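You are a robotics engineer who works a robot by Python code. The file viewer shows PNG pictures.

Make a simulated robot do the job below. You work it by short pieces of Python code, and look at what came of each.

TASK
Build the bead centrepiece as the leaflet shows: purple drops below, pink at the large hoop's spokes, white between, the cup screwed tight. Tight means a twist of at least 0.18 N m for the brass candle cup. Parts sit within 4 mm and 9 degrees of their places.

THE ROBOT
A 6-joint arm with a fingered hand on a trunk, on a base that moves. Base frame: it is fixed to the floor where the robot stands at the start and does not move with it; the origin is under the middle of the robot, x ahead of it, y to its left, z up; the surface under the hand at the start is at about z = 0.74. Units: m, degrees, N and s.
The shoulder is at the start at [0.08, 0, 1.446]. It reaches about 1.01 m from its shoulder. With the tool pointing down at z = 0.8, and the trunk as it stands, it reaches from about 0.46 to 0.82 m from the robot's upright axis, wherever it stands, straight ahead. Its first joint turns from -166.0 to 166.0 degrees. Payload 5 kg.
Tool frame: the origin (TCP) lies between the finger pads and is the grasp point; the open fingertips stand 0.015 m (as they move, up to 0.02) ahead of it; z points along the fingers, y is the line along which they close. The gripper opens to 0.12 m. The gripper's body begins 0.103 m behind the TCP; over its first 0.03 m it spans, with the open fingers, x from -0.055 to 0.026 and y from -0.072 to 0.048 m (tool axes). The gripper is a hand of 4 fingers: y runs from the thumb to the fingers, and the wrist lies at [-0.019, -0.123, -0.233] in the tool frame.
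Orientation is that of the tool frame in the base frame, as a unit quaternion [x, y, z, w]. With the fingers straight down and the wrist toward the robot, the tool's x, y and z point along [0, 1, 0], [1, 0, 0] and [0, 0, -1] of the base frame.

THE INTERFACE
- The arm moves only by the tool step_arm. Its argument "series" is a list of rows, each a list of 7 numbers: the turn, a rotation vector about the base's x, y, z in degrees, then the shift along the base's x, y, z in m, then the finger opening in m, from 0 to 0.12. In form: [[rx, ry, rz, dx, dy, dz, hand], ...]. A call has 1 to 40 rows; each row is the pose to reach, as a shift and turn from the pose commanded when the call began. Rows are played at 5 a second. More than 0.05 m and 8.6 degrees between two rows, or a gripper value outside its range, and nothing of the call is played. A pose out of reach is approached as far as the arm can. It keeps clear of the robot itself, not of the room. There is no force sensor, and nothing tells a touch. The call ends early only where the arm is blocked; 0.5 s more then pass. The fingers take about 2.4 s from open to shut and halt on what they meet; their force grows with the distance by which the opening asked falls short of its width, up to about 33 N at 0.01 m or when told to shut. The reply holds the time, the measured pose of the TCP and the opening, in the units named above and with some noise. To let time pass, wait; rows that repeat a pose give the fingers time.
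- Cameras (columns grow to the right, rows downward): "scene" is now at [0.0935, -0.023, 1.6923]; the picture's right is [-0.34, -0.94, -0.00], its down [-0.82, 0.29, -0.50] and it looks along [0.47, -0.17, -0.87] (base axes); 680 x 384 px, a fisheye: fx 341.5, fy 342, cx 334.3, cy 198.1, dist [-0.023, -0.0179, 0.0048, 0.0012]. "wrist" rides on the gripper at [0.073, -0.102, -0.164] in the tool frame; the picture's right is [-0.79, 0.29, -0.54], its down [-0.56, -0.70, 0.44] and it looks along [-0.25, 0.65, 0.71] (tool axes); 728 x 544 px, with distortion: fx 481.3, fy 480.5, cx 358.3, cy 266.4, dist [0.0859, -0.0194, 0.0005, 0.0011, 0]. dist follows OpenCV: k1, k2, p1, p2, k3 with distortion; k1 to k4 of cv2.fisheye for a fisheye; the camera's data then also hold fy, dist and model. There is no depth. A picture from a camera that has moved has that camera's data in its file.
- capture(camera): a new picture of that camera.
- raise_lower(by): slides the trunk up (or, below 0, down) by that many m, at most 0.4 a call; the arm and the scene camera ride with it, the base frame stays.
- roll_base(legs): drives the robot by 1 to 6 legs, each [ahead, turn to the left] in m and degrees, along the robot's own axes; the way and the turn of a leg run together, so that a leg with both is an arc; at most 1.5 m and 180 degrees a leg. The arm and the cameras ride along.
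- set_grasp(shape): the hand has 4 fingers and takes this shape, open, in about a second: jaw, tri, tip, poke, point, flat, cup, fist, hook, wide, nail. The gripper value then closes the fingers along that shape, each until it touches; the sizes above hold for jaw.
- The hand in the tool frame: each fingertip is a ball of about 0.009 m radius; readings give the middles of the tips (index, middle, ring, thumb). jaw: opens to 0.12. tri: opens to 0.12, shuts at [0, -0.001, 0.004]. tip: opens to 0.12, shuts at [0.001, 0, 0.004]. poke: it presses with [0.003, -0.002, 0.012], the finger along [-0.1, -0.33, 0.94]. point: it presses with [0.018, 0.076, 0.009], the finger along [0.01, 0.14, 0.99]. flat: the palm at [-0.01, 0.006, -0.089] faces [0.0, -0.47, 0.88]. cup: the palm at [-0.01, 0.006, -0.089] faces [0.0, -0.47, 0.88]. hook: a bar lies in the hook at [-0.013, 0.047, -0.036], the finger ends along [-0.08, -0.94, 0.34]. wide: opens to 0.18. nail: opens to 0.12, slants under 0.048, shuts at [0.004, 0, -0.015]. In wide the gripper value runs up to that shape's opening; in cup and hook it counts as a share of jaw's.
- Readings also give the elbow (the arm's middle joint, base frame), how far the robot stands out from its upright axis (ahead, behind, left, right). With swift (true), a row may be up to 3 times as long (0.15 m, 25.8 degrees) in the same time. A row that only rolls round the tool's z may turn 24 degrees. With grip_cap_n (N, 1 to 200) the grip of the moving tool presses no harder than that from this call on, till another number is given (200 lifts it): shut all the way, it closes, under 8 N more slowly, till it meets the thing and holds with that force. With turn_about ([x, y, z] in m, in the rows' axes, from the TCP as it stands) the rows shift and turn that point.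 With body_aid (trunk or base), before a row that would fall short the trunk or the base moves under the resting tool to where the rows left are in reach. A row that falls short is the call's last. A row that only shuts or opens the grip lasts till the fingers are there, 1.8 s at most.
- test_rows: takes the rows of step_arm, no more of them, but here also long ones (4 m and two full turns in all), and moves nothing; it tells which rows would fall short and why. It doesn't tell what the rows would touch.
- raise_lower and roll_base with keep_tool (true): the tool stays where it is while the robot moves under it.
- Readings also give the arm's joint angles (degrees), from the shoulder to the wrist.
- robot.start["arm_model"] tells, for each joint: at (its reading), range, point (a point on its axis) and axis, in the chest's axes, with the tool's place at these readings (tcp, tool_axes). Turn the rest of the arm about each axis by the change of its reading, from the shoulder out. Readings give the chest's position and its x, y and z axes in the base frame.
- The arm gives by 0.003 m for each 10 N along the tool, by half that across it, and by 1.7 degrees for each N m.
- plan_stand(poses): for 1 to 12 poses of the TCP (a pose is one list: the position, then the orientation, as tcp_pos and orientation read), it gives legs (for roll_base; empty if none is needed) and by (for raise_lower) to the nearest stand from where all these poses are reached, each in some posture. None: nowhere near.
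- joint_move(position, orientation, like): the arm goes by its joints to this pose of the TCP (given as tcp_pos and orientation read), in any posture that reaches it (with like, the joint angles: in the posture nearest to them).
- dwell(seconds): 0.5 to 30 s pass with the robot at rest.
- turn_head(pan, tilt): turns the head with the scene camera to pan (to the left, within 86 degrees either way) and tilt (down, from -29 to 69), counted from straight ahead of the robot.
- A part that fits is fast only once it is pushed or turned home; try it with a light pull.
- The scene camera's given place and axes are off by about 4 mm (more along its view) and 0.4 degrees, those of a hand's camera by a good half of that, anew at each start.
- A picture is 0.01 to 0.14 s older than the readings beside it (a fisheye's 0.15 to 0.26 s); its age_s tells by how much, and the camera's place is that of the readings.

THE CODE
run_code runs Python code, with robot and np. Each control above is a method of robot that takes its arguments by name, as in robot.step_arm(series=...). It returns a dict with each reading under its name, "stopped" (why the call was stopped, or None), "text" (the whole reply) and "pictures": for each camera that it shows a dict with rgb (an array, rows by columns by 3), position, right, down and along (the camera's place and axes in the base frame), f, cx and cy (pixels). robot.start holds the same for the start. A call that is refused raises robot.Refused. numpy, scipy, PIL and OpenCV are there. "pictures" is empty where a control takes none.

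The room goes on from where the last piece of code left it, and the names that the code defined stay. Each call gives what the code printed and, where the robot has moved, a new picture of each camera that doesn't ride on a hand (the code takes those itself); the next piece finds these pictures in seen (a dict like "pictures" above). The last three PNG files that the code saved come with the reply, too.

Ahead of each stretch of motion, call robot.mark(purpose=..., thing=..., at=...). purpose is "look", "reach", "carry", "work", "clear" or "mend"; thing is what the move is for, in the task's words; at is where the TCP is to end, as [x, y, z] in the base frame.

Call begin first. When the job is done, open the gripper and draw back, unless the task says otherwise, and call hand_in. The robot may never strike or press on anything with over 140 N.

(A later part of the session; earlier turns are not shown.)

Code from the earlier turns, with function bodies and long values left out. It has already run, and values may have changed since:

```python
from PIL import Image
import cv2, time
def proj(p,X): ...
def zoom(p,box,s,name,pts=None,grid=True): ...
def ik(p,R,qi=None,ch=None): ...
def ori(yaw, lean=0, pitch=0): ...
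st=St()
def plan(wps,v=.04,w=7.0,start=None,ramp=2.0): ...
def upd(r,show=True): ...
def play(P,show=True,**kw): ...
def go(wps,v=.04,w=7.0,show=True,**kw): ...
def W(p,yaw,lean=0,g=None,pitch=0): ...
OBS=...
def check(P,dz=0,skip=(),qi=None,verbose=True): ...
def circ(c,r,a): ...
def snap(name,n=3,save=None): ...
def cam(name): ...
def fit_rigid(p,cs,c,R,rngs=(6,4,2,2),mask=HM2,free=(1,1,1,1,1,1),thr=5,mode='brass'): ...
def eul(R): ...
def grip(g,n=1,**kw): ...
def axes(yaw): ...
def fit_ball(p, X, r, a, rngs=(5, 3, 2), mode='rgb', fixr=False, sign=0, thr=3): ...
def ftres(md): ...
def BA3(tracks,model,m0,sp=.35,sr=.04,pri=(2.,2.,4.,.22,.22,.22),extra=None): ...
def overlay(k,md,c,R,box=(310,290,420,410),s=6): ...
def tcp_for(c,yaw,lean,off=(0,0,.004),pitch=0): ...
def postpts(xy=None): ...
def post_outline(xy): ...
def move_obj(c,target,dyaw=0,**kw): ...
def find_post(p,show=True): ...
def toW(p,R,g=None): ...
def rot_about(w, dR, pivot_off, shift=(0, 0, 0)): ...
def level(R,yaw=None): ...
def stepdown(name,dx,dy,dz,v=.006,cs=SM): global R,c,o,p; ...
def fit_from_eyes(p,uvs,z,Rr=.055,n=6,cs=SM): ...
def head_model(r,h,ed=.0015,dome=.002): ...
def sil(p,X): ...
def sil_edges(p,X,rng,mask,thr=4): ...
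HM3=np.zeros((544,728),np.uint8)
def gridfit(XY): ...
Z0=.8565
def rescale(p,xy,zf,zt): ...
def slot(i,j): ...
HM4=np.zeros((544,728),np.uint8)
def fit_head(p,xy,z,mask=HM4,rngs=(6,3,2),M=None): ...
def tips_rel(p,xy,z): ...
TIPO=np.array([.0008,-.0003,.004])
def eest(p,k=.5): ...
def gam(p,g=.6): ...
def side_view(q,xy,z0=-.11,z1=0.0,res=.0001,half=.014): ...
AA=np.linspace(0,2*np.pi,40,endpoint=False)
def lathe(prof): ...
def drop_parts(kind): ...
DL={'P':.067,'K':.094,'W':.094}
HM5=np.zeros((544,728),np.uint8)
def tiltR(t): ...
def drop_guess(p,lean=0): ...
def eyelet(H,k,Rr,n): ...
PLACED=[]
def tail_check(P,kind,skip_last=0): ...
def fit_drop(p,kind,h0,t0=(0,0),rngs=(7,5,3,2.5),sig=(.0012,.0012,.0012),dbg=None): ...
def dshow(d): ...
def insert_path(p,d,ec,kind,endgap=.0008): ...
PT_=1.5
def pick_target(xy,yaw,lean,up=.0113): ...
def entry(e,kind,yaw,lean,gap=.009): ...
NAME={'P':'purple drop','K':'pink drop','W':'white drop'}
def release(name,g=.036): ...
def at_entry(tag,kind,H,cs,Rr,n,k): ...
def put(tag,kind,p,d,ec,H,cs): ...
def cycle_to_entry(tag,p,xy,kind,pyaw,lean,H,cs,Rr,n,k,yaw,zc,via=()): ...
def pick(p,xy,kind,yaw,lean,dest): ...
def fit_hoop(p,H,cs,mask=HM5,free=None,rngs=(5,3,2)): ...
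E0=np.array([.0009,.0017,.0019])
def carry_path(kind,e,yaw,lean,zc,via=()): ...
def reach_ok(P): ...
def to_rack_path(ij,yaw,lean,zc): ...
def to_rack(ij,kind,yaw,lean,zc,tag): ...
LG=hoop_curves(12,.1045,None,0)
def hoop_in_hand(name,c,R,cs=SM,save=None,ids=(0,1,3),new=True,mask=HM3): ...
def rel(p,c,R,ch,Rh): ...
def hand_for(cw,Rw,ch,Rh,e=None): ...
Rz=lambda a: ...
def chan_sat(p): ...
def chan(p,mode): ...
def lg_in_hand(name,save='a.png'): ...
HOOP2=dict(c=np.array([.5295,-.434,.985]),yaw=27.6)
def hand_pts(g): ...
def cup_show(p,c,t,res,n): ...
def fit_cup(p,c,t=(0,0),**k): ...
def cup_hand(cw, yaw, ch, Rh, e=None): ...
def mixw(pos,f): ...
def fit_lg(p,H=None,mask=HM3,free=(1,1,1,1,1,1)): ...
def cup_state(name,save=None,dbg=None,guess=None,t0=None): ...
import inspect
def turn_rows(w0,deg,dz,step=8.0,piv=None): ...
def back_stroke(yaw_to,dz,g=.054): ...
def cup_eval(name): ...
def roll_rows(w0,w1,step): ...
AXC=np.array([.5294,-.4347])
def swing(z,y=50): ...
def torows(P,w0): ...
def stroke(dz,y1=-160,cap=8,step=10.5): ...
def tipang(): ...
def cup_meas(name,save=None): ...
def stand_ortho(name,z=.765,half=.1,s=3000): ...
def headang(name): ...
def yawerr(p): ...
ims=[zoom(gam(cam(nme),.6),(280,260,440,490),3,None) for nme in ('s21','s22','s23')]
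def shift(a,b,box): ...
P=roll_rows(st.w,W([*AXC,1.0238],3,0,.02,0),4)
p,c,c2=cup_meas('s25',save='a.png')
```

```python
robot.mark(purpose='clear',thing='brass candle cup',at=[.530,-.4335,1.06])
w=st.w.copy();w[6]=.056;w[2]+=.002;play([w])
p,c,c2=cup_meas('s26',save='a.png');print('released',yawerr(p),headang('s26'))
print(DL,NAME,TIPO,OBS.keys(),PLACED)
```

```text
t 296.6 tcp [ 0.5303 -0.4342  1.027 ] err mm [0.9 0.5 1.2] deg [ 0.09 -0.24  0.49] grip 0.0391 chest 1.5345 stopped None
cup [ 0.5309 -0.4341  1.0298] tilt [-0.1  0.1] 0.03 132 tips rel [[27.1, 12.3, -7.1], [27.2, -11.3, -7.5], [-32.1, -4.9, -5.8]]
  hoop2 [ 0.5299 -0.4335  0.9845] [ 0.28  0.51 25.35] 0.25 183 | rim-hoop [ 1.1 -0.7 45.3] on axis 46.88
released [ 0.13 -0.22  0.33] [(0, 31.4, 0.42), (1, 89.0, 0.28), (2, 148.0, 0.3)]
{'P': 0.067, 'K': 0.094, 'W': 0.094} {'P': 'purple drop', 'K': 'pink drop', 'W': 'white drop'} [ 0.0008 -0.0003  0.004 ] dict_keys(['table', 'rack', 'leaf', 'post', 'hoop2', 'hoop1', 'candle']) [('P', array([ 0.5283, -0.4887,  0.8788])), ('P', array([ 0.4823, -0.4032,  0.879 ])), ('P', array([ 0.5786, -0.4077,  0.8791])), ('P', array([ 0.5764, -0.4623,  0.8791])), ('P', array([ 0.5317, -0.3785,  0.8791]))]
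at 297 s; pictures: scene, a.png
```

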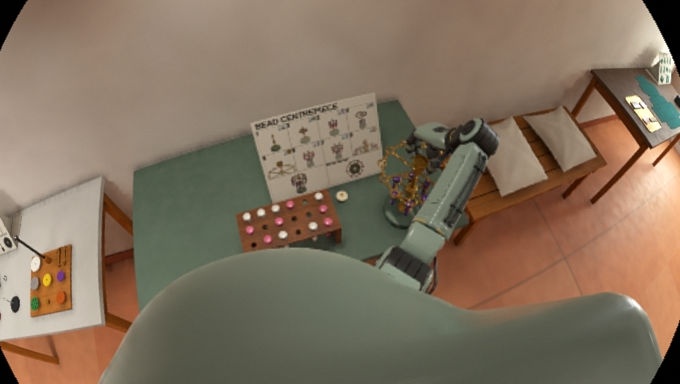

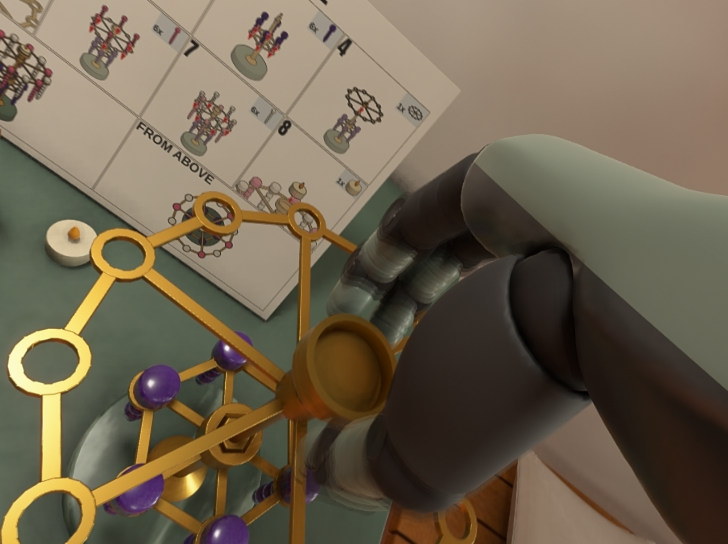

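```python
p=snap('s27',n=4);c2,R2,res,n,E=fit_lg(p);print(c2,eul(R2),res,n)
for k in ('s20','s22','s23','s25','s26','s27'):
    p=cam(k);c2,R2,res,n,E=fit_rigid(p,LG,np.array([.53,-.4335,.9848]),Rz(25.3),rngs=(8,6,4,2,2),mask=HM3,mode='brass2',free=(1,1,0,0,0,1));print(k,c2,eul(R2),round(res,2),n)
HOOP2['yaw']=25.4;HOOP2['c']=np.array([.5300,-.4336,.9848])
chs=np.array(st.rd['chest position']);q0=np.array(st.rd['joint angles'],float)
def okq(pos,yaw,chs,lean=0,pitch=PT_):
    q=np.array([45,25,0,85,10,-80,-20.])
    q,e=ik(np.array(pos),ori(-46,lean,pitch),q,chs);q,e=ik(np.array(pos),ori((yaw-46)/2,lean,pitch),q,chs);q,e=ik(np.array(pos),ori(yaw,lean,pitch),q,chs)
    return e<.01 and q[5]>-112.5 and q[3]>38,q
print(q0)
for k in range(12):
    e=eyelet(HOOP2,k,.1045,12);s=''
    for y in range(-130,51,10):
        o=[okq([e[0],e[1],z],y,chs)[0] for z in (1.0,1.105,1.135,1.16)]
        s+=' %4s'%(y if all(o) else ('+' if all(o[:3]) else ('-' if all(o[:2]) else '.')))
    print('%2d %4d'%(k,(25.4+30*k+180)%360-180),e[:2].round(3),s)
```

```text
[ 0.5298 -0.4337  0.9848] [ 0.34  0.51 25.36] 0.2586840476553238 192
s20 [ 0.5303 -0.4337  0.9848] [ 0.   0.  26.1] 0.29 144
s22 [ 0.5299 -0.4339  0.9848] [ 0.    0.   25.03] 0.44 169
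s23 [ 0.5295 -0.4335  0.9848] [ 0.    0.   24.91] 0.5 154
s25 [ 0.5299 -0.4329  0.9848] [ 0.    0.   24.66] 0.31 157
s26 [ 0.5299 -0.4333  0.9848] [ 0.    0.   25.29] 0.49 152
s27 [ 0.53   -0.4335  0.9848] [ 0.    0.   25.37] 0.48 159
[ 54.7  28.7   0.   78.5  31.1 -86.1 -54.4]
 0   25 [ 0.624 -0.389]     . -120 -110 -100  -90  -80  -70  -60  -50  -40  -30  -20  -10    0   10   20   30    .    .
 1   55 [ 0.589 -0.348]     .    + -110 -100  -90  -80  -70  -60  -50  -40  -30  -20  -10    0   10   20   30   40   50
 2   85 [ 0.538 -0.329]     .    .    + -100  -90  -80  -70  -60  -50  -40  -30  -20  -10    0   10   20   30   40    -
 3  115 [ 0.485 -0.339]     .    .    + -100  -90  -80  -70  -60  -50  -40  -30  -20  -10    0   10   20    +    -    .
 4  145 [ 0.444 -0.374]     .    -    + -100  -90  -80  -70  -60  -50  -40  -30  -20  -10    0   10   20    -    .    .
 5  175 [ 0.426 -0.425]     -    + -110 -100  -90  -80  -70  -60  -50  -40  -30  -20  -10    0   10   20    -    .    .
 6 -154 [ 0.436 -0.478]  -130 -120 -110 -100  -90  -80  -70  -60  -50  -40  -30  -20  -10    0   10   20   30    -    .
 7 -124 [ 0.471 -0.52 ]  -130 -120 -110 -100  -90  -80  -70  -60  -50  -40  -30  -20  -10    0   10   20   30    .    .
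 8  -94 [ 0.522 -0.538]  -130 -120 -110 -100  -90  -80  -70  -60  -50  -40  -30  -20  -10    0   10    .    .    .    .
 9  -64 [ 0.575 -0.528]     .    . -110 -100  -90  -80  -70  -60  -50  -40  -30  -20  -10    0    .    .    .    .    .
10  -34 [ 0.616 -0.493]     .    .    . -100  -90  -80  -70  -60  -50  -40  -30  -20  -10    0    .    .    .    .    .
11   -4 [ 0.634 -0.442]     .    . -110 -100  -90  -80  -70  -60  -50  -40  -30  -20  -10    0   10    .    .    .    .
at 297 s; pictures: none, as the robot has not moved
```

```python
HC=np.array([.5300,-.4336])
def cyl_d(X,c,r,z0,z1):
    a=np.linalg.norm(X[:,:2]-c[:2],axis=1)-r;b=np.maximum(z0-X[:,2],X[:,2]-z1)
    return np.where((a<0)&(b<0),np.maximum(a,b),np.hypot(np.maximum(a,0),np.maximum(b,0)))
OBS['cup']=lambda X:cyl_d(X,HC,.023,1.0,1.031)
def heads_d(X):
    L=[e for k,e in PLACED if k!='P' and (SKIPH is None or np.linalg.norm(e[:2]-SKIPH)>.02)]
    return np.min([cyl_d(X,e,.012,e[2]-.094,e[2]+.016) for e in L],0) if L else np.full(len(X),9.)
SKIPH=None;OBS['heads']=heads_d
def circle_s(a,u,r):
    d=a-HC;b=d@u;disc=b*b-(d@d-r*r)
    return (-b-np.sqrt(disc),-b+np.sqrt(disc)) if disc>0 else None
def to_rack_path(ij,yaw,lean,zc):
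    w0=st.w.copy();tg=pick_target(slot(*ij),yaw,lean)-E0;g=.038
    d=tg[:2]-w0[:2];Lt=np.linalg.norm(d);u=d/Lt
    def WW(s,z):
        f=1-(1-min(s/Lt,1))**1.6;return W((*(w0[:2]+u*s),z),w0[3]+(yaw-w0[3])*f,w0[4]+(lean-w0[4])*f,g,PT_)
    so=circle_s(w0[:2],u,.165)[1];wps=[]
    if w0[2]<zc-.01: wps+=[WW(0,max(zc-.03,w0[2]+.02)),WW(.014,zc-.005)]
    if so>.16: wps.append(WW(so*.5,zc))
    wps+=[WW(so,zc-.012),WW(max(Lt-.035,so+.02),tg[2]+.07),W(tg+[0,0,.028],yaw,lean,g,PT_),W(tg+[0,0,.0045],yaw,lean,g,PT_)]
    return plan(wps)
def carry_path(kind,e,yaw,lean,zc,via=()):
    w0=st.w.copy();en=entry(e,kind,yaw,lean);zo=w0[2]+DL[kind]+.006
    d=en[:2]-w0[:2];Lt=np.linalg.norm(d);u=d/Lt
    def WW(s,z):
        f=np.clip(s/Lt,0,1)**1.2;return W((*(w0[:2]+u*s),z),w0[3]+(yaw-w0[3])*f,w0[4]+(lean-w0[4])*f,None,PT_)
    si=min(circle_s(w0[:2],u,.15)[0],Lt-.035)
    wps=[WW(0,w0[2]+.03),WW(0,zo),WW(.012,zo+.04)]
    if Lt-si>.12: wps+=[WW(si,min(zc-.006,1.132)),WW((si+Lt)/2,zc),WW(Lt-.03,max(zc-.014,1.126))]
    else: wps+=[WW(si,zc-.003)]
    wps+=[WW(Lt-.006,en[2]+.014),W(en,yaw,lean,None,PT_)]
    return plan(wps,v=.04)
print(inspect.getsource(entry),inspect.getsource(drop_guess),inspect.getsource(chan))
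robot.mark(purpose='clear',thing='brass candle cup',at=[.531,-.425,1.072])
go([W((*AXC,1.05),0,0,.058,.5),W((.531,-.425,1.07),-5,0,.058,1.5)])
r=robot.set_grasp(shape='tip');st.w[6]=.12;upd(r)
P=to_rack_path((1,5),-46,0,1.07);check(P);print(P[:,:4].round(3))
```

```text
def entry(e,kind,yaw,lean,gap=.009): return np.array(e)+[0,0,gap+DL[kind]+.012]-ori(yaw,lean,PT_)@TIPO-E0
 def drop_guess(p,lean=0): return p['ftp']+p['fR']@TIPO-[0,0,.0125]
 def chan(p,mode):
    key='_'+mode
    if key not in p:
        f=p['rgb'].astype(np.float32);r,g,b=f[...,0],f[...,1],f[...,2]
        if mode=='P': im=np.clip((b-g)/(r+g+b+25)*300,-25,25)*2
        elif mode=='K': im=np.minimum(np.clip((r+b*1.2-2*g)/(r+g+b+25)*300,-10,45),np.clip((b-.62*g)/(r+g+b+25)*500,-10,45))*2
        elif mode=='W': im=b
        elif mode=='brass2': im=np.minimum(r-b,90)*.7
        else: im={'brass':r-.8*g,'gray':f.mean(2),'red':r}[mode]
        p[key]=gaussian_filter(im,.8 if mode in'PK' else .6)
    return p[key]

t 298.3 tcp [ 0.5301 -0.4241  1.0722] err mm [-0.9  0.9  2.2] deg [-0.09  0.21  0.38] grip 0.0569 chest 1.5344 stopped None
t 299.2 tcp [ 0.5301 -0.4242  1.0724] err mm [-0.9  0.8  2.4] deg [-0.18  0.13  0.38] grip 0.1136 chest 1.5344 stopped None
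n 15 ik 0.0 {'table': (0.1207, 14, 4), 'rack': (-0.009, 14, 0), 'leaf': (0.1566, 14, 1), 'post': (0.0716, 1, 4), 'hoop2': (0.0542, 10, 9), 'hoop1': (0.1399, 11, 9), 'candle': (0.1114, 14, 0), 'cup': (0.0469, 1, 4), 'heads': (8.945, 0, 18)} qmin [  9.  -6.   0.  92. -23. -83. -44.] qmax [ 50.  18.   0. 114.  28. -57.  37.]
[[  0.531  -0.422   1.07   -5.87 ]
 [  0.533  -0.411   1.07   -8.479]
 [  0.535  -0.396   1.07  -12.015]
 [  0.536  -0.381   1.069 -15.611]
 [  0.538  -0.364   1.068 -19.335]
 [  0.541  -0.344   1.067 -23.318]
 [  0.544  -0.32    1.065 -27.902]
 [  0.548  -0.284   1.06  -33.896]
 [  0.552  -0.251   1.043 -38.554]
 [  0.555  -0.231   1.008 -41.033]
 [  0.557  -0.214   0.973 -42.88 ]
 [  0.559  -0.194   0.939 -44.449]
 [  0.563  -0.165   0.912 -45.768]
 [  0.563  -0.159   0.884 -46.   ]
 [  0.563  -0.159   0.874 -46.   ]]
at 299 s; pictures: scene
```

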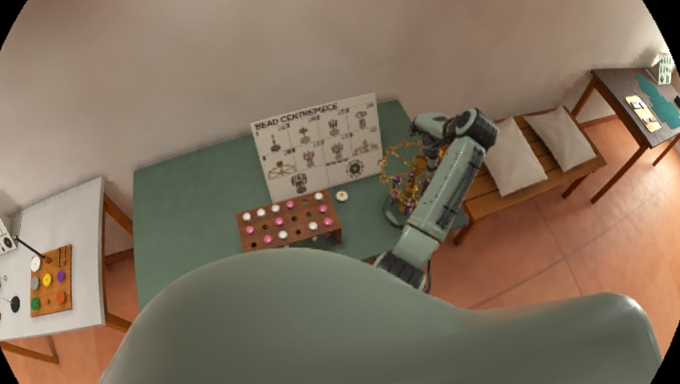

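```python
p,xy=to_rack((1,5),'K',-46,0,1.07,'k1')
def headcol(p,xy,z):
    u=proj(p,np.array([[*xy,z+.012]]))[0].round().astype(int);return np.median(p['rgb'][u[1]-5:u[1]+6,u[0]-5:u[0]+6].reshape(-1,3),0)
print(headcol(p,xy,Z0));Image.fromarray(p['rgb']).save('a.png')
```

```text
n 15 ik 0.0 {'leaf': (0.1566, 14, 1), 'post': (0.0716, 1, 4), 'hoop2': (0.0542, 10, 9), 'hoop1': (0.1399, 11, 9), 'candle': (0.1114, 14, 0), 'cup': (0.0469, 1, 4), 'heads': (8.945, 0, 18)} qmin [  9.  -6.   0.  92. -23. -83. -44.] qmax [ 50.  18.   0. 114.  28. -57.  37.]
t 302.9 tcp [ 0.5626 -0.1584  0.8763] err mm [-0.7  1.   1.9] deg [-0.05  0.47  0.15] grip 0.0393 chest 1.5344 stopped None
head off grid [-0.3  0.1] 0.23 38 tips [[26.5, -2.6, 15.0], [-30.1, -2.1, 16.2]]
[111.  45.  57.]
at 303 s; pictures: scene, a.png
```

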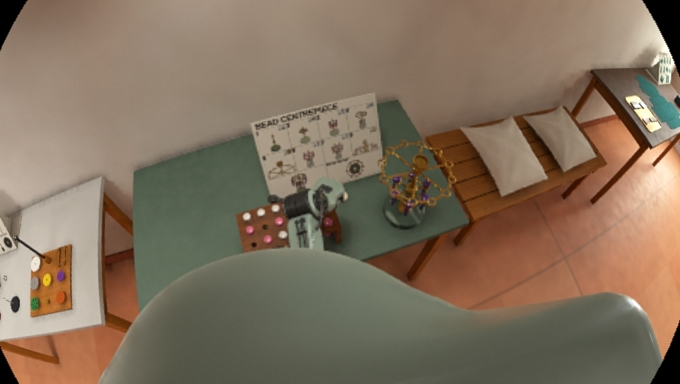

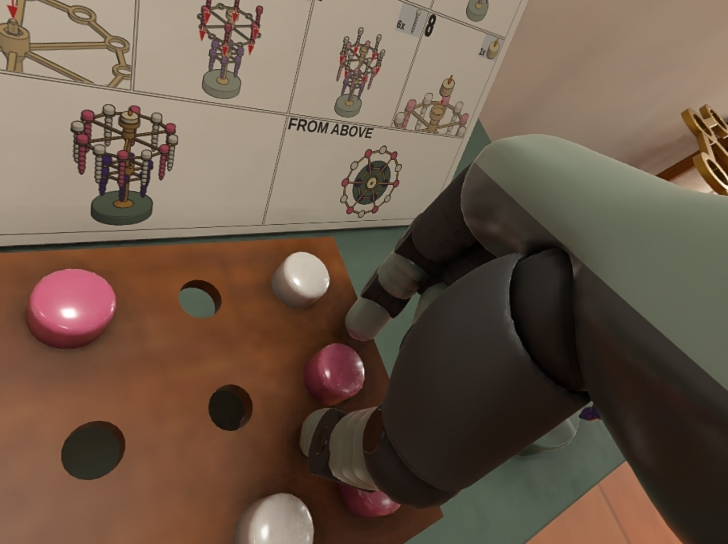

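```python
def fit_h2(p,mask=HM5):
    best=None
    for m in('brass','brass2'):
        try:
            c,R,res,n,E=fit_rigid(p,LG,HOOP2['c'],Rz(HOOP2['yaw']),rngs=(5,3,2),mask=mask,mode=m,free=(1,1,0,0,0,0))
            if n>110: c,R,res,n,E=fit_rigid(p,LG,c,R,rngs=(3,2),mask=mask,mode=m,free=(1,1,1,0,0,1))
        except Exception as ex: continue
        if best is None or n/(res+.2)>best[3]/(best[2]+.2): best=(c,R,res,n,E,m)
    return best
def at_entry(tag,kind,H,cs,Rr,n,k):
    p=snap(tag+'_en',save='a.png');d=fit_drop(p,kind,drop_guess(p)+[0,0,.001]);print(dshow(d),((d['h']-drop_guess(p))*1e3).round(1))
    c,R,res,nn,E,m=fit_h2(p);a=2*np.pi*k/n;ec=c+R@[Rr*np.cos(a),Rr*np.sin(a),0]
    print('hoop',c,eul(R),round(res,2),nn,m,'eye-nominal',((ec-eyelet(H,k,Rr,n))*1e3).round(1),'tip-eye',((d['tip']-ec)*1e3).round(1),'head-eye',((d['h']-ec)*1e3).round(1),np.array(st.rd['fingertips'])[[0,3]].tolist())
    zoom(gam(p),(170,320,390,500),4,'b.png',pts=np.r_[d['pts'],proj(p,circ(ec,.00865,AA)),E])
    return p,d,ec
p,d,ec=cycle_to_entry('k1',p,xy,'K',-46,0,HOOP2,LG,.1045,12,10,-46,1.128)
```

```text
n 16 ik 0.0 {'leaf': (0.1617, 0, 1), 'post': (0.1081, 15, 4), 'hoop2': (0.0952, 1, 11), 'hoop1': (0.1536, 0, 11), 'candle': (0.1207, 0, 0), 'cup': (0.0829, 15, 4), 'heads': (8.945, 0, 18)} qmin [  9.  -6.   0.  79. -23. -89.  -1.] qmax [ 41.  29.   0. 116.  -1. -57.  36.]
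tail {'rack': (-0.0017, 0), 'leaf': (0.1805, 0), 'post': (0.0635, 9), 'hoop2': (0.0059, 12), 'hoop1': (0.1004, 12), 'candle': (0.1378, 0), 'cup': (0.0449, 9), 'heads': (8.9925, 0)}
n 5 ik 0.0 {'post': (0.0571, 4, 5), 'hoop2': (-0.0006, 4, 4), 'hoop1': (0.0892, 4, 4), 'candle': (0.2956, 4, 4), 'cup': (0.0329, 4, 6), 'heads': (8.945, 0, 18)} qmin [ 41.  26.   0.  67.  -1. -70.  -1.] qmax [ 41.  29.   0.  78.  -1. -55.  -1.]
t 304.8 tcp [ 0.5631 -0.1581  0.8735] err mm [-0.9  1.1  3.2] deg [-0.    0.36  0.15] grip 0.0236 chest 1.535 stopped None
t 308.5 tcp [ 0.6163 -0.4941  1.1039] err mm [1.6 1.2 2. ] deg [0.14 0.29 0.05] grip 0.0234 chest 1.5347 stopped None
head [ 0.6174 -0.4922  1.0884] tilt [0.  0.7] tip-head [-1.1  0. ] res 0.27 good 0.97 n 100 [0.9 0.9 0.4]
hoop [ 0.5307 -0.4331  0.9853] [ 0.    0.   25.19] 0.23 129 brass eye-nominal [0.5 0.2 0.5] tip-eye [-0.2  0.6  9.1] head-eye [  0.9   0.5 103. ] [[0.0011, 0.0188, 0.004], [-0.0001, -0.019, 0.0037]]
at 308 s; pictures: scene, a.png, b.png
```

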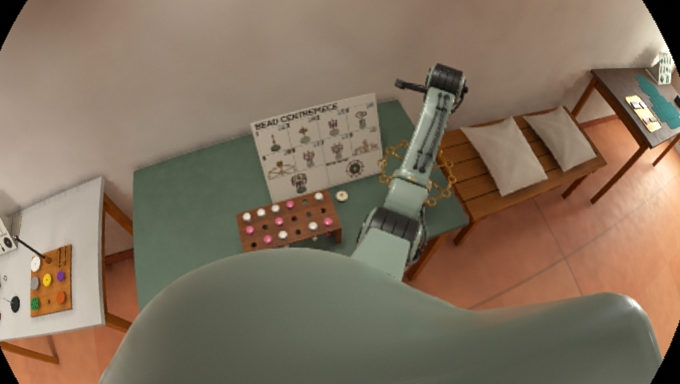

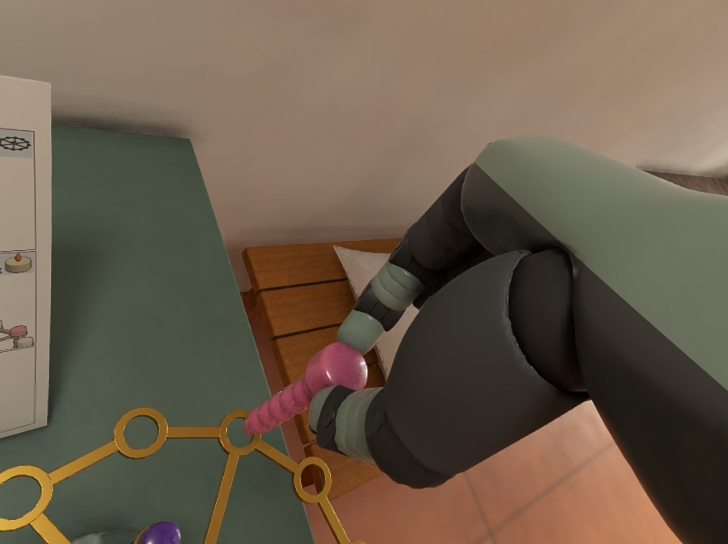

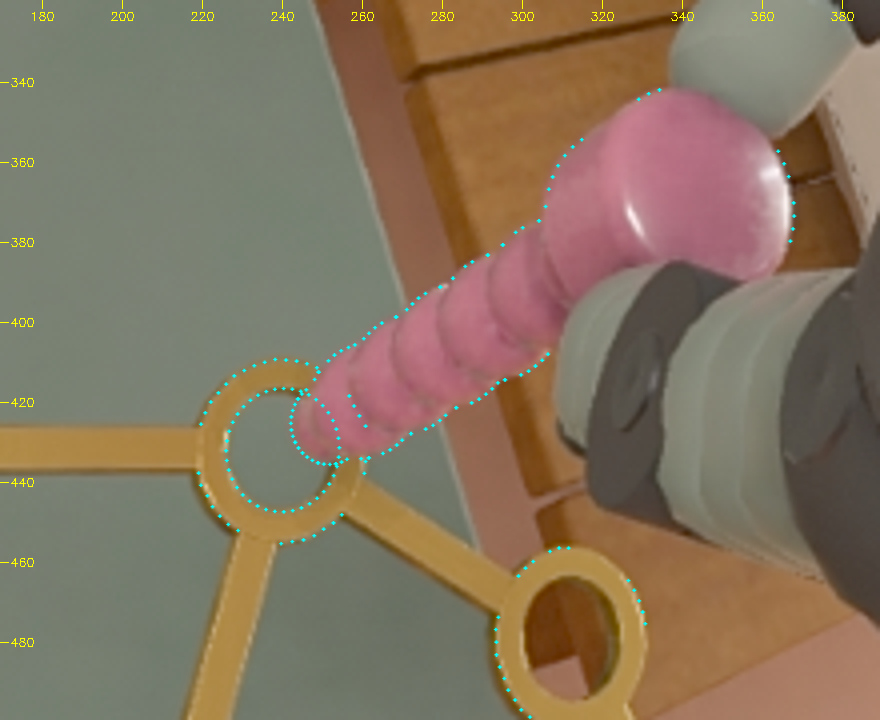

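```python
def put(tag,kind,p,d,ec,H,cs):
    go(insert_path(p,d,ec,kind),v=.018)
    p=snap(tag+'_in')
    xy,res,n=fit_head(p,ec[:2],ec[2]+.0005,mask=HM5);tr=tips_rel(p,ec[:2],ec[2]).round(1)
    print('seated? head',((xy-ec[:2])*1e3).round(1),round(res,2),n,'tips',tr.tolist())
    ok=np.linalg.norm(xy-ec[:2])<.003 and st.e[2]<.0045 and n>12
    im=zoom(gam(p),(220,300,400,480),3,None)
    if not ok: Image.fromarray(im).save('c.png');raise RuntimeError('check the seat')
    release(NAME[kind]);p=snap(tag+'_rel')
    xy,res,n=fit_head(p,ec[:2],ec[2],mask=HM4);print('released head',((xy-ec[:2])*1e3).round(1),round(res,2),n)
    Image.fromarray(np.hstack([im,zoom(gam(p),(220,300,400,480),3,None)])).save('c.png')
    PLACED.append((kind,ec))
put('k1','K',p,d,ec,HOOP2,LG)
```

```text
t 310.6 tcp [ 0.6147 -0.4954  1.003 ] err mm [0.6 0.6 3. ] deg [0.04 0.25 0.05] grip 0.0234 chest 1.5347 stopped None
seated? head [ 0.4 -1.1] 0.19 25 tips [[20.3, -1.5, 13.5], [-17.5, -2.8, 12.9]]
released head [-0.3  1.3] 0.26 36
at 312 s; pictures: scene, c.png
```

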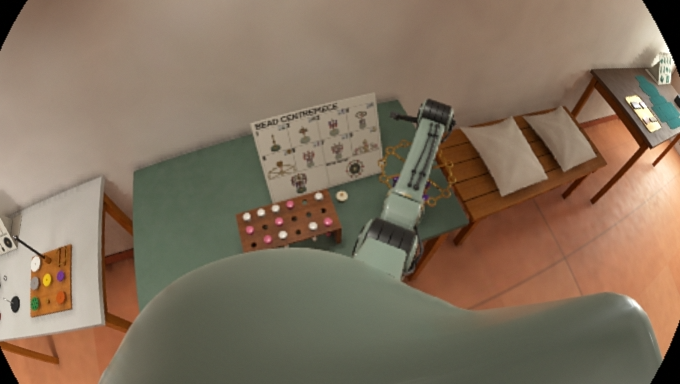

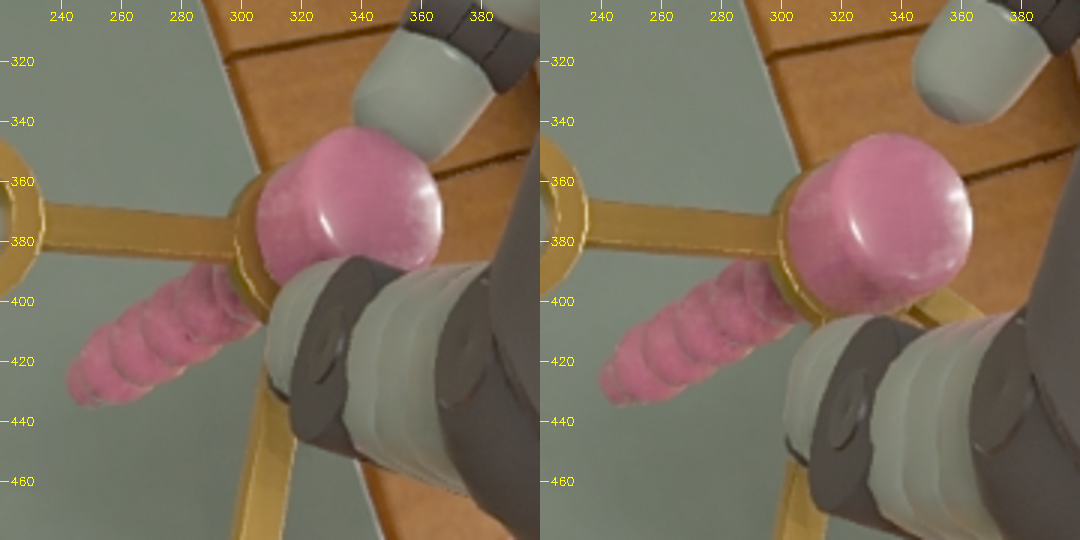

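```python
def clear_of(P,keys,kind=None):
    best={}
    for w in P:
        if kind is None: H_,r=hand_pts(w[6]);X=H_@ori(*w[3:6]).T+w[:3]+E0
        else: X=np.array([w[:3]+E0-[0,0,z] for z in np.linspace(.016,.016+DL[kind]-.0075,10)]);r=.0075
        for k in keys: best[k]=min(best.get(k,9),round(float((OBS[k](X)-r).min()),4))
    return best
def dense(P,n=4): 
    P=np.array(P);t=np.arange(0,len(P)-1+1e-9,1/n);return np.array([np.interp(t,np.arange(len(P)),P[:,j]) for j in range(7)]).T
def fetch(tag,ij,kind,k,yaw=-46,pyaw=-46):
    global SKIPH
    for zb in (1.048,1.06,1.072,1.085):
        SKIPH=st.w[:2].copy();P=to_rack_path(ij,pyaw,0,zb);D=dense(np.r_[[st.w],P]);b=clear_of(D[D[:,2]>1.02],('cup','heads'));b2=clear_of(D[len(D)//3:],('heads','hoop2'));SKIPH=None
        if b['cup']>.018 and b['heads']>.014 and min(b2.values())>.014: break
    print('back at',zb,b,b2)
    p,xy=to_rack(ij,kind,pyaw,0,zb,tag);col=headcol(p,xy,Z0);print('colour',col)
    if (kind=='K')!=(col[0]>1.5*col[1]): raise RuntimeError('colour')
    e=eyelet(HOOP2,k,.1045,12);keep=st.w.copy();st.w=W(pick_target(xy,pyaw,0)-E0,pyaw,0,.02,PT_)
    for zc in (1.128,1.14,1.15,1.162,1.172):
        b=clear_of(dense(carry_path(kind,e,yaw,0,zc)),('cup','heads'),kind)
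        if b['cup']>.014 and b['heads']>.012: break
    st.w=keep;print('carry at',zc,b)
    if min(b.values())<.01: raise RuntimeError('tail clearance')
    return cycle_to_entry(tag,p,xy,kind,pyaw,0,HOOP2,LG,.1045,12,k,yaw,zc)
def good(d,ec):
    o=(d['tip']-ec)*1e3
    return d['res']<.5 and d['good']>.75 and d['n']>50 and np.abs(d['t']).max()<3 and np.linalg.norm(o[:2])<5 and 5<o[2]<13
p,d,ec=fetch('k2',(2,5),'K',8);print(good(d,ec))
```

```text
back at 1.048 {'cup': 0.0234, 'heads': 8.945} {'heads': 8.945, 'hoop2': 0.0456}
n 14 ik 0.0 {'leaf': (0.1958, 13, 1), 'post': (0.0466, 2, 4), 'hoop2': (0.0102, 0, 4), 'hoop1': (0.0987, 0, 4), 'candle': (0.1381, 13, 0), 'cup': (0.0227, 2, 4), 'heads': (0.0066, 0, 4)} qmin [ 10. -13.   0.  68. -22. -77.  -1.] qmax [ 41.  26.   0. 113.  -1. -56.  35.]
t 315.3 tcp [ 0.5186 -0.1556  0.8762] err mm [1.4 2.7 1.8] deg [-0.07  0.21  0.05] grip 0.0398 chest 1.5347 stopped None
head off grid [-0.2  0. ] 0.24 34 tips [[28.7, -0.7, 15.1], [-28.9, -0.7, 15.9]]
colour [120.  51.  63.]
carry at 1.162 {'cup': 0.0201, 'heads': 0.0847}
n 17 ik 0.0 {'leaf': (0.2022, 0, 1), 'post': (0.1136, 16, 4), 'hoop2': (0.0935, 1, 11), 'hoop1': (0.1524, 0, 11), 'candle': (0.1485, 0, 0), 'cup': (0.0889, 16, 4), 'heads': (0.1234, 16, 0)} qmin [ 10. -13.   0.  86. -22. -94. -10.] qmax [ 51.  25.   0. 126.   6. -57.  34.]
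tail {'rack': (0.0051, 0), 'leaf': (0.2244, 0), 'post': (0.039, 9), 'hoop2': (0.0059, 13), 'hoop1': (0.101, 13), 'candle': (0.1698, 0), 'cup': (0.0192, 9), 'heads': (0.0865, 12)}
n 5 ik 0.0 {'post': (0.0681, 4, 6), 'hoop2': (-0.0006, 4, 4), 'hoop1': (0.091, 4, 4), 'candle': (0.3527, 4, 4), 'cup': (0.0452, 4, 6), 'heads': (0.0775, 4, 1)} qmin [ 51.  22.   0.  75.   6. -73. -12.] qmax [ 51.  25.   0.  86.   6. -59. -10.]
t 317.2 tcp [ 0.5176 -0.1564  0.8738] err mm [0.7 1.9 3.7] deg [0.14 0.29 0.05] grip 0.0256 chest 1.5351 stopped None
t 321.7 tcp [ 0.5225 -0.5381  1.1035] err mm [2.2 2.1 1.6] deg [0.04 0.25 0.05] grip 0.0237 chest 1.5353 stopped None
head [ 0.5238 -0.537   1.0878] tilt [-0.1  0.1] tip-head [-0.1 -0.1] res 0.25 good 0.96 n 90 [1.  0.8 0.4]
hoop [ 0.5298 -0.4336  0.9855] [ 0.    0.   25.11] 0.24 134 brass eye-nominal [-0.7  0.   0.7] tip-eye [2.7 0.7 8.3] head-eye [  2.9   0.8 102.3] [[0.0012, 0.0192, 0.0049], [0.0013, -0.0195, 0.002]]
True
at 322 s; pictures: scene, a.png, b.png
```

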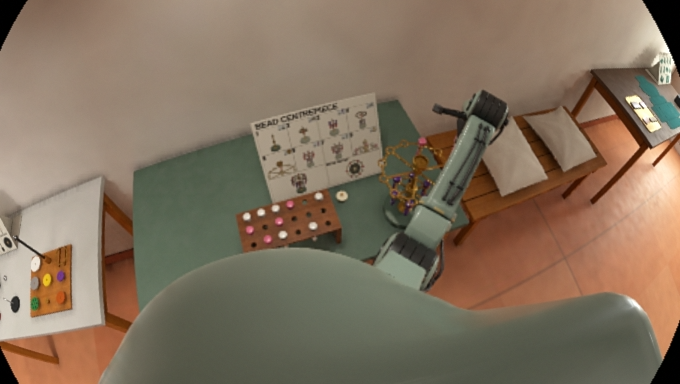

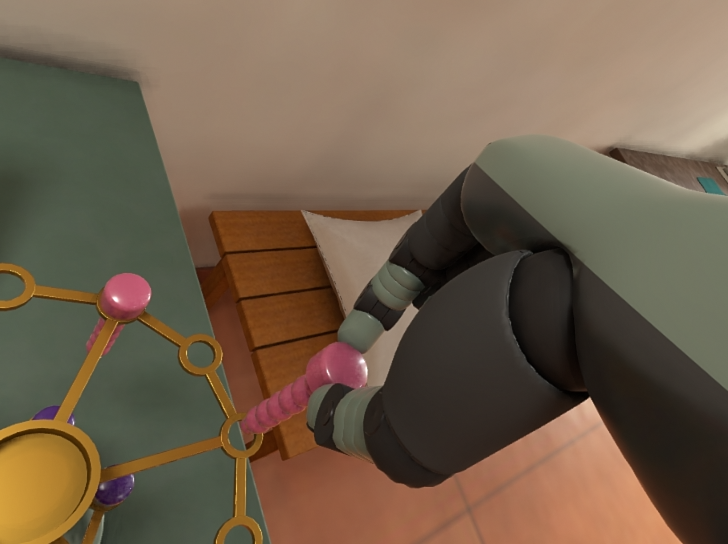

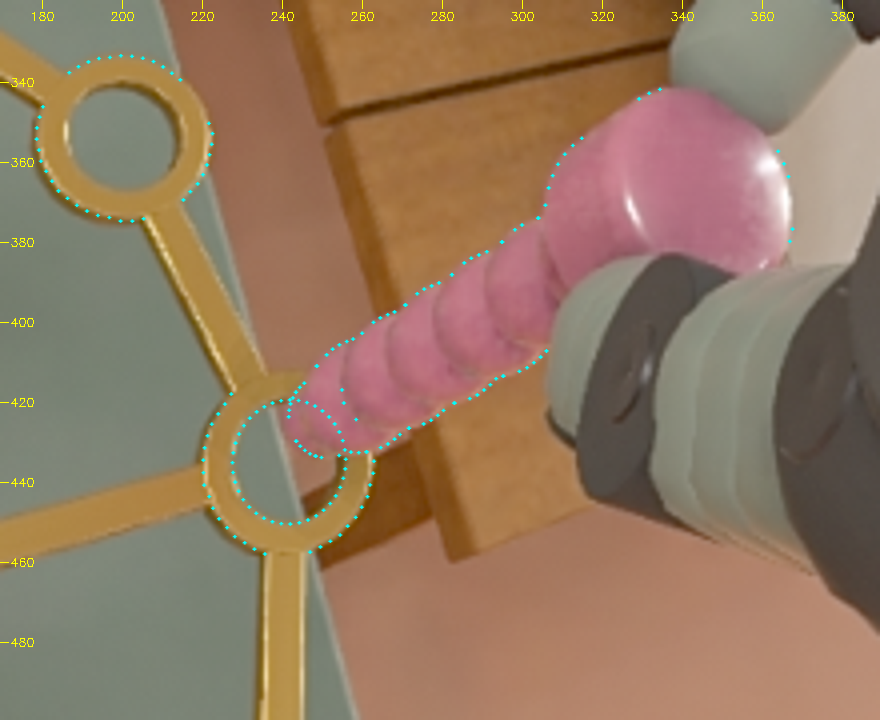

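```python
HOOP2['yaw']=25.2;HOOP2['c']=np.array([.5301,-.4335,.985])
put('k2','K',p,d,ec,HOOP2,LG)
p,d,ec=fetch('k3',(1,2),'K',6);print(good(d,ec))
```

```text
t 323.7 tcp [ 0.5193 -0.541   1.0019] err mm [ 1.3 -0.   1.4] deg [0.04 0.25 0.05] grip 0.0236 chest 1.5353 stopped None
seated? head [-0.7 -1.1] 0.26 22 tips [[19.9, -1.8, 12.2], [-18.7, -3.1, 12.7]]
released head [-0.9  0. ] 0.01 33
back at 1.072 {'cup': 0.0283, 'heads': 0.0812} {'heads': 0.104, 'hoop2': 0.0616}
n 19 ik 0.0 {'leaf': (0.1536, 18, 1), 'post': (0.0482, 4, 4), 'hoop2': (0.0102, 0, 4), 'hoop1': (0.1008, 0, 4), 'candle': (0.2084, 18, 1), 'cup': (0.0269, 4, 4), 'heads': (0.0066, 0, 4)} qmin [-12.  -7.   0.  76. -32. -81. -12.] qmax [ 51.  22.   0. 117.   6. -61.  56.]
t 329.6 tcp [ 0.5682 -0.0208  0.8773] err mm [1.4 0.5 2.9] deg [-0.17  0.17  0.05] grip 0.0398 chest 1.5353 stopped None
head off grid [ 0.1 -1.2] 0.13 34 tips [[29.4, -1.9, 16.9], [-26.9, -2.0, 17.7]]
colour [104.  41.  50.]
carry at 1.128 {'cup': 0.0482, 'heads': 0.0847}
n 19 ik 0.0 {'leaf': (0.1589, 0, 1), 'post': (0.1166, 15, 0), 'hoop2': (0.1026, 18, 4), 'hoop1': (0.1943, 18, 0), 'candle': (0.2146, 0, 1), 'cup': (0.0927, 15, 0), 'heads': (0.1126, 18, 0)} qmin [-11.  -6.   0.  93. -32. -92. -13.] qmax [ 55.  13.   0. 129.   8. -67.  56.]
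tail {'rack': (-0.0018, 0), 'leaf': (0.1788, 0), 'post': (0.0666, 12), 'hoop2': (0.0061, 15), 'hoop1': (0.101, 15), 'candle': (0.2369, 0), 'cup': (0.049, 12), 'heads': (0.0845, 15)}
n 5 ik 0.0 {'post': (0.0804, 4, 1), 'hoop2': (-0.0004, 4, 4), 'hoop1': (0.0939, 4, 0), 'candle': (0.3564, 4, 4), 'cup': (0.063, 4, 2), 'heads': (0.0448, 4, 1)} qmin [ 55.   7.   0.  97.   8. -82. -15.] qmax [ 55.  12.   0. 107.   8. -67. -13.]
t 331.4 tcp [ 0.5675 -0.0198  0.8736] err mm [0.8 1.3 4.4] deg [0.08 0.15 0.05] grip 0.0236 chest 1.5348 stopped None
t 335.5 tcp [ 0.4355 -0.4805  1.1046] err mm [ 1.3 -0.1  2.5] deg [0.12 0.04 0.16] grip 0.0235 chest 1.5351 stopped None
head [ 0.4355 -0.4791  1.0888] tilt [0.4 1. ] tip-head [-1.7  0.7] res 0.26 good 0.93 n 98 [0.1 0.9 0.6]
hoop [ 0.5293 -0.4342  0.9849] [ 0.   0.  24.9] 0.28 218 brass eye-nominal [-1.  -0.2 -0.1] tip-eye [-0.7 -0.2  9.9] head-eye [  1.   -0.9 103.9] [[0.0019, 0.0176, 0.0036], [-0.0001, -0.0198, 0.0031]]
True
at 336 s; pictures: scene, c.png, a.png, b.png
```

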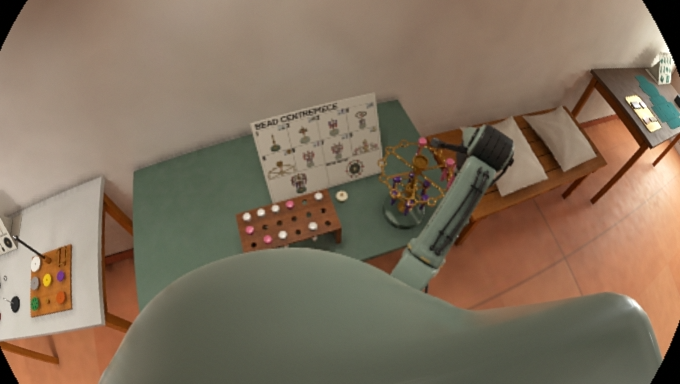

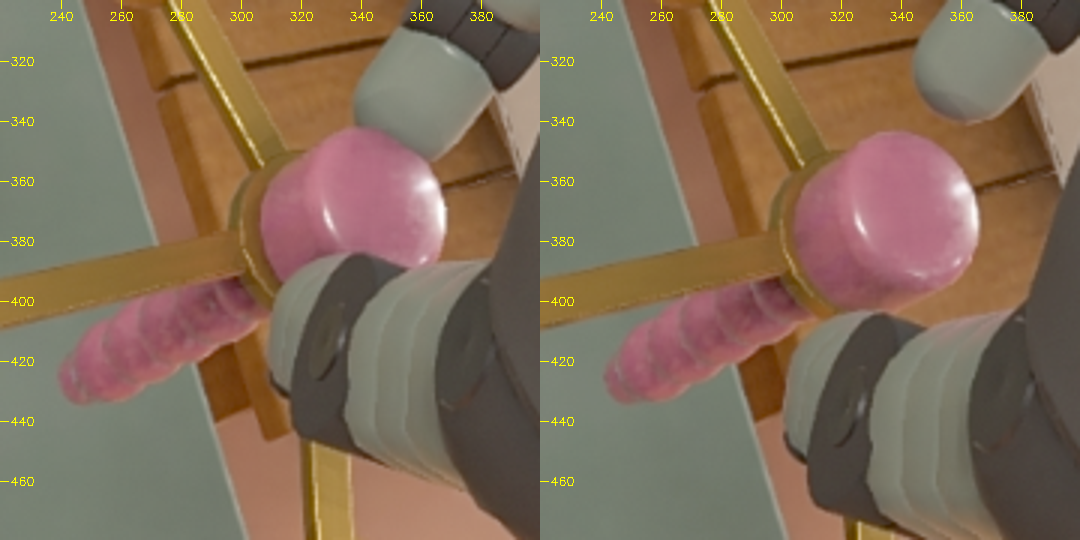

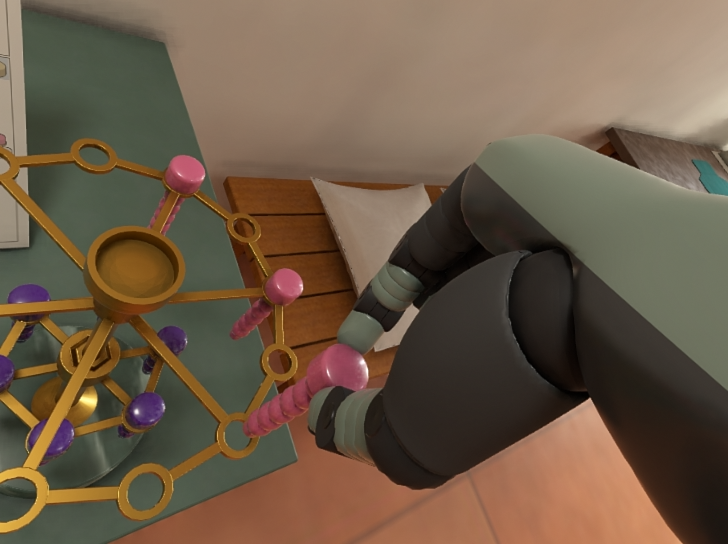

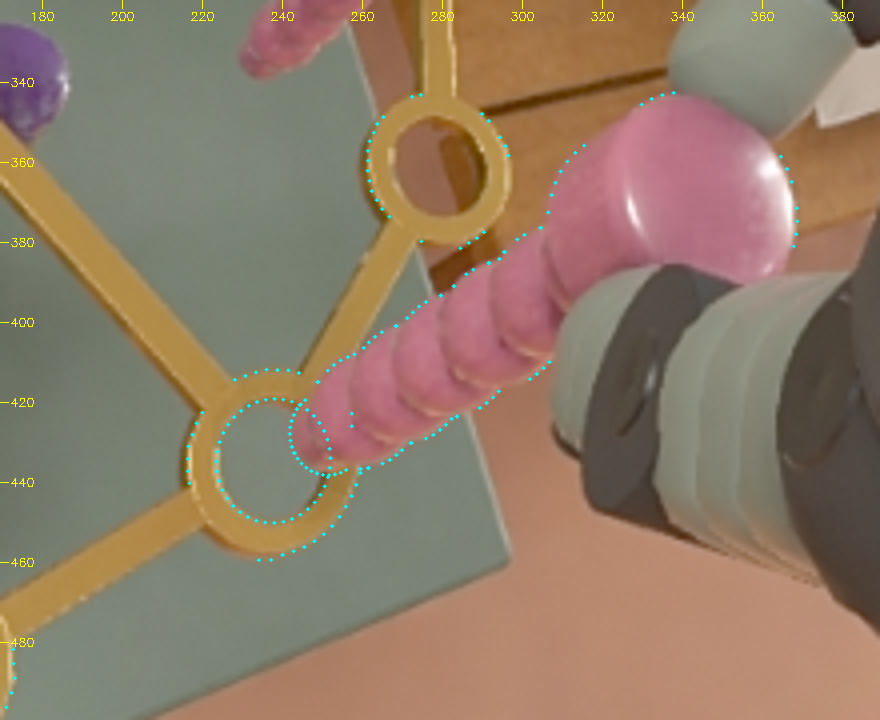

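```python
HOOP2['yaw']=25.1
put('k3','K',p,d,ec,HOOP2,LG)
p,d,ec=fetch('k4',(0,3),'K',0);assert good(d,ec)
put('k4','K',p,d,ec,HOOP2,LG)
p,d,ec=fetch('k5',(2,1),'K',4);print(good(d,ec))
```

```text
t 337.5 tcp [ 0.4334 -0.4796  1.0011] err mm [0.2 0.9 1.7] deg [-0.07  0.21  0.05] grip 0.0235 chest 1.5351 stopped None
seated? head [-0.5  1. ] 0.2 21 tips [[17.9, 0.4, 13.2], [-19.5, -1.6, 12.8]]
released head [-0.9  1.7] 0.23 34
back at 1.06 {'cup': 0.0253, 'heads': 0.0547} {'heads': 0.1437, 'hoop2': 0.0558}
n 17 ik 0.0 {'leaf': (0.1153, 16, 1), 'post': (0.0506, 4, 0), 'hoop2': (0.0089, 0, 4), 'hoop1': (0.1033, 0, 0), 'candle': (0.1607, 16, 0), 'cup': (0.0255, 4, 0), 'heads': (0.006, 0, 4)} qmin [ -4.  -3.   0.  86. -30. -80. -15.] qmax [ 55.   9.   0. 117.   8. -62.  50.]
t 343.1 tcp [ 0.6132 -0.0661  0.8765] err mm [1.5 2.5 2.1] deg [-0.07  0.21  0.05] grip 0.0398 chest 1.5351 stopped None
head off grid [0.1 0. ] 0.23 33 tips [[27.7, 1.0, 15.7], [-28.9, 0.4, 15.6]]
colour [97. 39. 47.]
carry at 1.128 {'cup': 0.0734, 'heads': 0.0837}
n 15 ik 0.0 {'leaf': (0.1212, 0, 1), 'post': (0.1173, 14, 4), 'hoop2': (0.1026, 14, 4), 'hoop1': (0.193, 14, 4), 'candle': (0.1689, 0, 0), 'cup': (0.0918, 14, 4), 'heads': (0.1161, 14, 0)} qmin [ -4.  -1.   0.  87. -29. -88.   6.] qmax [ 32.  21.   0. 112.  -6. -62.  50.]
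tail {'rack': (-0.0005, 0), 'leaf': (0.1409, 0), 'post': (0.0865, 11), 'hoop2': (0.0061, 11), 'hoop1': (0.1, 11), 'candle': (0.1851, 0), 'cup': (0.0719, 11), 'heads': (0.0819, 11)}
n 5 ik 0.0 {'post': (0.0569, 4, 10), 'hoop2': (-0.0004, 4, 4), 'hoop1': (0.0925, 4, 4), 'candle': (0.2339, 4, 4), 'cup': (0.0345, 4, 10), 'heads': (0.0457, 4, 9)} qmin [ 32.  17.   0.  82.  -7. -76.   6.] qmax [ 32.  20.   0.  93.  -6. -62.   8.]
t 344.9 tcp [ 0.6143 -0.0669  0.8738] err mm [2.9 2.2 3.9] deg [0.08 0.15 0.05] grip 0.0236 chest 1.5354 stopped None
t 348.4 tcp [ 0.6245 -0.3923  1.1016] err mm [ 1.1 -0.7 -0.5] deg [-0.07  0.21  0.05] grip 0.0228 chest 1.5357 stopped None
head [ 0.6261 -0.3901  1.0866] tilt [0.4 0.5] tip-head [-0.8  0.6] res 0.49 good 0.98 n 97 [0.3 1.1 0.9]
hoop [ 0.5305 -0.4328  0.985 ] [ 0.   0.  25.1] 0.24 79 brass eye-nominal [0.4 0.7 0. ] tip-eye [ 0.1 -1.   7.6] head-eye [  0.9  -1.6 101.6] [[0.0023, 0.0176, 0.0038], [0.0007, -0.0197, 0.0028]]
t 350.2 tcp [ 0.6241 -0.3902  1.0007] err mm [1.1 0.8 0.3] deg [-0.07  0.21  0.05] grip 0.0225 chest 1.5357 stopped None
seated? head [-0.9  0.7] 0.35 24 tips [[18.4, -0.2, 12.1], [-18.9, -1.8, 12.2]]
released head [-1.4  1.6] 0.26 36
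back at 1.048 {'cup': 0.0462, 'heads': 0.0645} {'heads': 0.1764, 'hoop2': 0.0605}
n 16 ik 0.0 {'leaf': (0.1763, 0, 1), 'post': (0.0614, 0, 10), 'hoop2': (0.0097, 0, 4), 'hoop1': (0.1019, 0, 4), 'candle': (0.2305, 7, 0), 'cup': (0.0373, 0, 10), 'heads': (0.0067, 0, 4)} qmin [-20. -11.   0.  84. -34. -78.   8.] qmax [ 32.  17.   0. 113.  -7. -64.  64.]
t 355.5 tcp [0.5228 0.0283 0.876 ] err mm [0.9 2.4 1.6] deg [-0.17  0.17  0.05] grip 0.0376 chest 1.5357 stopped None
head off grid [-0.4  0.6] 0.22 35 tips [[27.8, 0.3, 14.5], [-29.6, -0.4, 14.6]]
colour [110.  43.  54.]
carry at 1.128 {'cup': 0.0739, 'heads': 0.0847}
n 17 ik 0.0 {'leaf': (0.198, 0, 1), 'post': (0.108, 16, 0), 'hoop2': (0.1027, 16, 4), 'hoop1': (0.1923, 16, 0), 'candle': (0.2665, 0, 1), 'cup': (0.083, 16, 0), 'heads': (0.1172, 16, 0)} qmin [-20. -11.   0.  99. -34. -94.  -5.] qmax [ 46.   4.   0. 135.   2. -72.  63.]
tail {'rack': (0.0006, 0), 'leaf': (0.2207, 0), 'post': (0.0875, 13), 'hoop2': (0.0061, 13), 'hoop1': (0.1003, 13), 'candle': (0.2715, 6), 'cup': (0.0737, 13), 'heads': (0.083, 13)}
n 5 ik 0.0 {'post': (0.048, 4, 1), 'hoop2': (0.0006, 4, 0), 'hoop1': (0.0901, 4, 0), 'candle': (0.2987, 4, 0), 'cup': (0.0259, 4, 2), 'heads': (0.0466, 4, 9)} qmin [ 46.  -3.   0. 111.   2. -86.  -6.] qmax [ 46.   2.   0. 121.   2. -70.  -5.]
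t 357.4 tcp [0.522  0.0271 0.8728] err mm [0.2 1.4 2.6] deg [0.23 0.08 0.16] grip 0.0237 chest 1.5357 stopped None
t 361.3 tcp [ 0.4418 -0.3745  1.1044] err mm [-1.3  1.6  2.3] deg [0.08 0.15 0.16] grip 0.0234 chest 1.5357 stopped None
head [ 0.4419 -0.3724  1.0888] tilt [0.8 1.2] tip-head [-2.   1.3] res 0.49 good 0.87 n 97 [-0.1  1.1  0.6]
hoop [ 0.5283 -0.433   0.9846] [ 0.    0.   24.99] 0.25 268 brass eye-nominal [-1.7  0.6 -0.4] tip-eye [-2.7  2.1 10.3] head-eye [ -0.8   0.7 104.2] [[0.0017, 0.0178, 0.0043], [0.0001, -0.0192, 0.0029]]
True
at 361 s; pictures: scene, c.png, a.png, b.png
```

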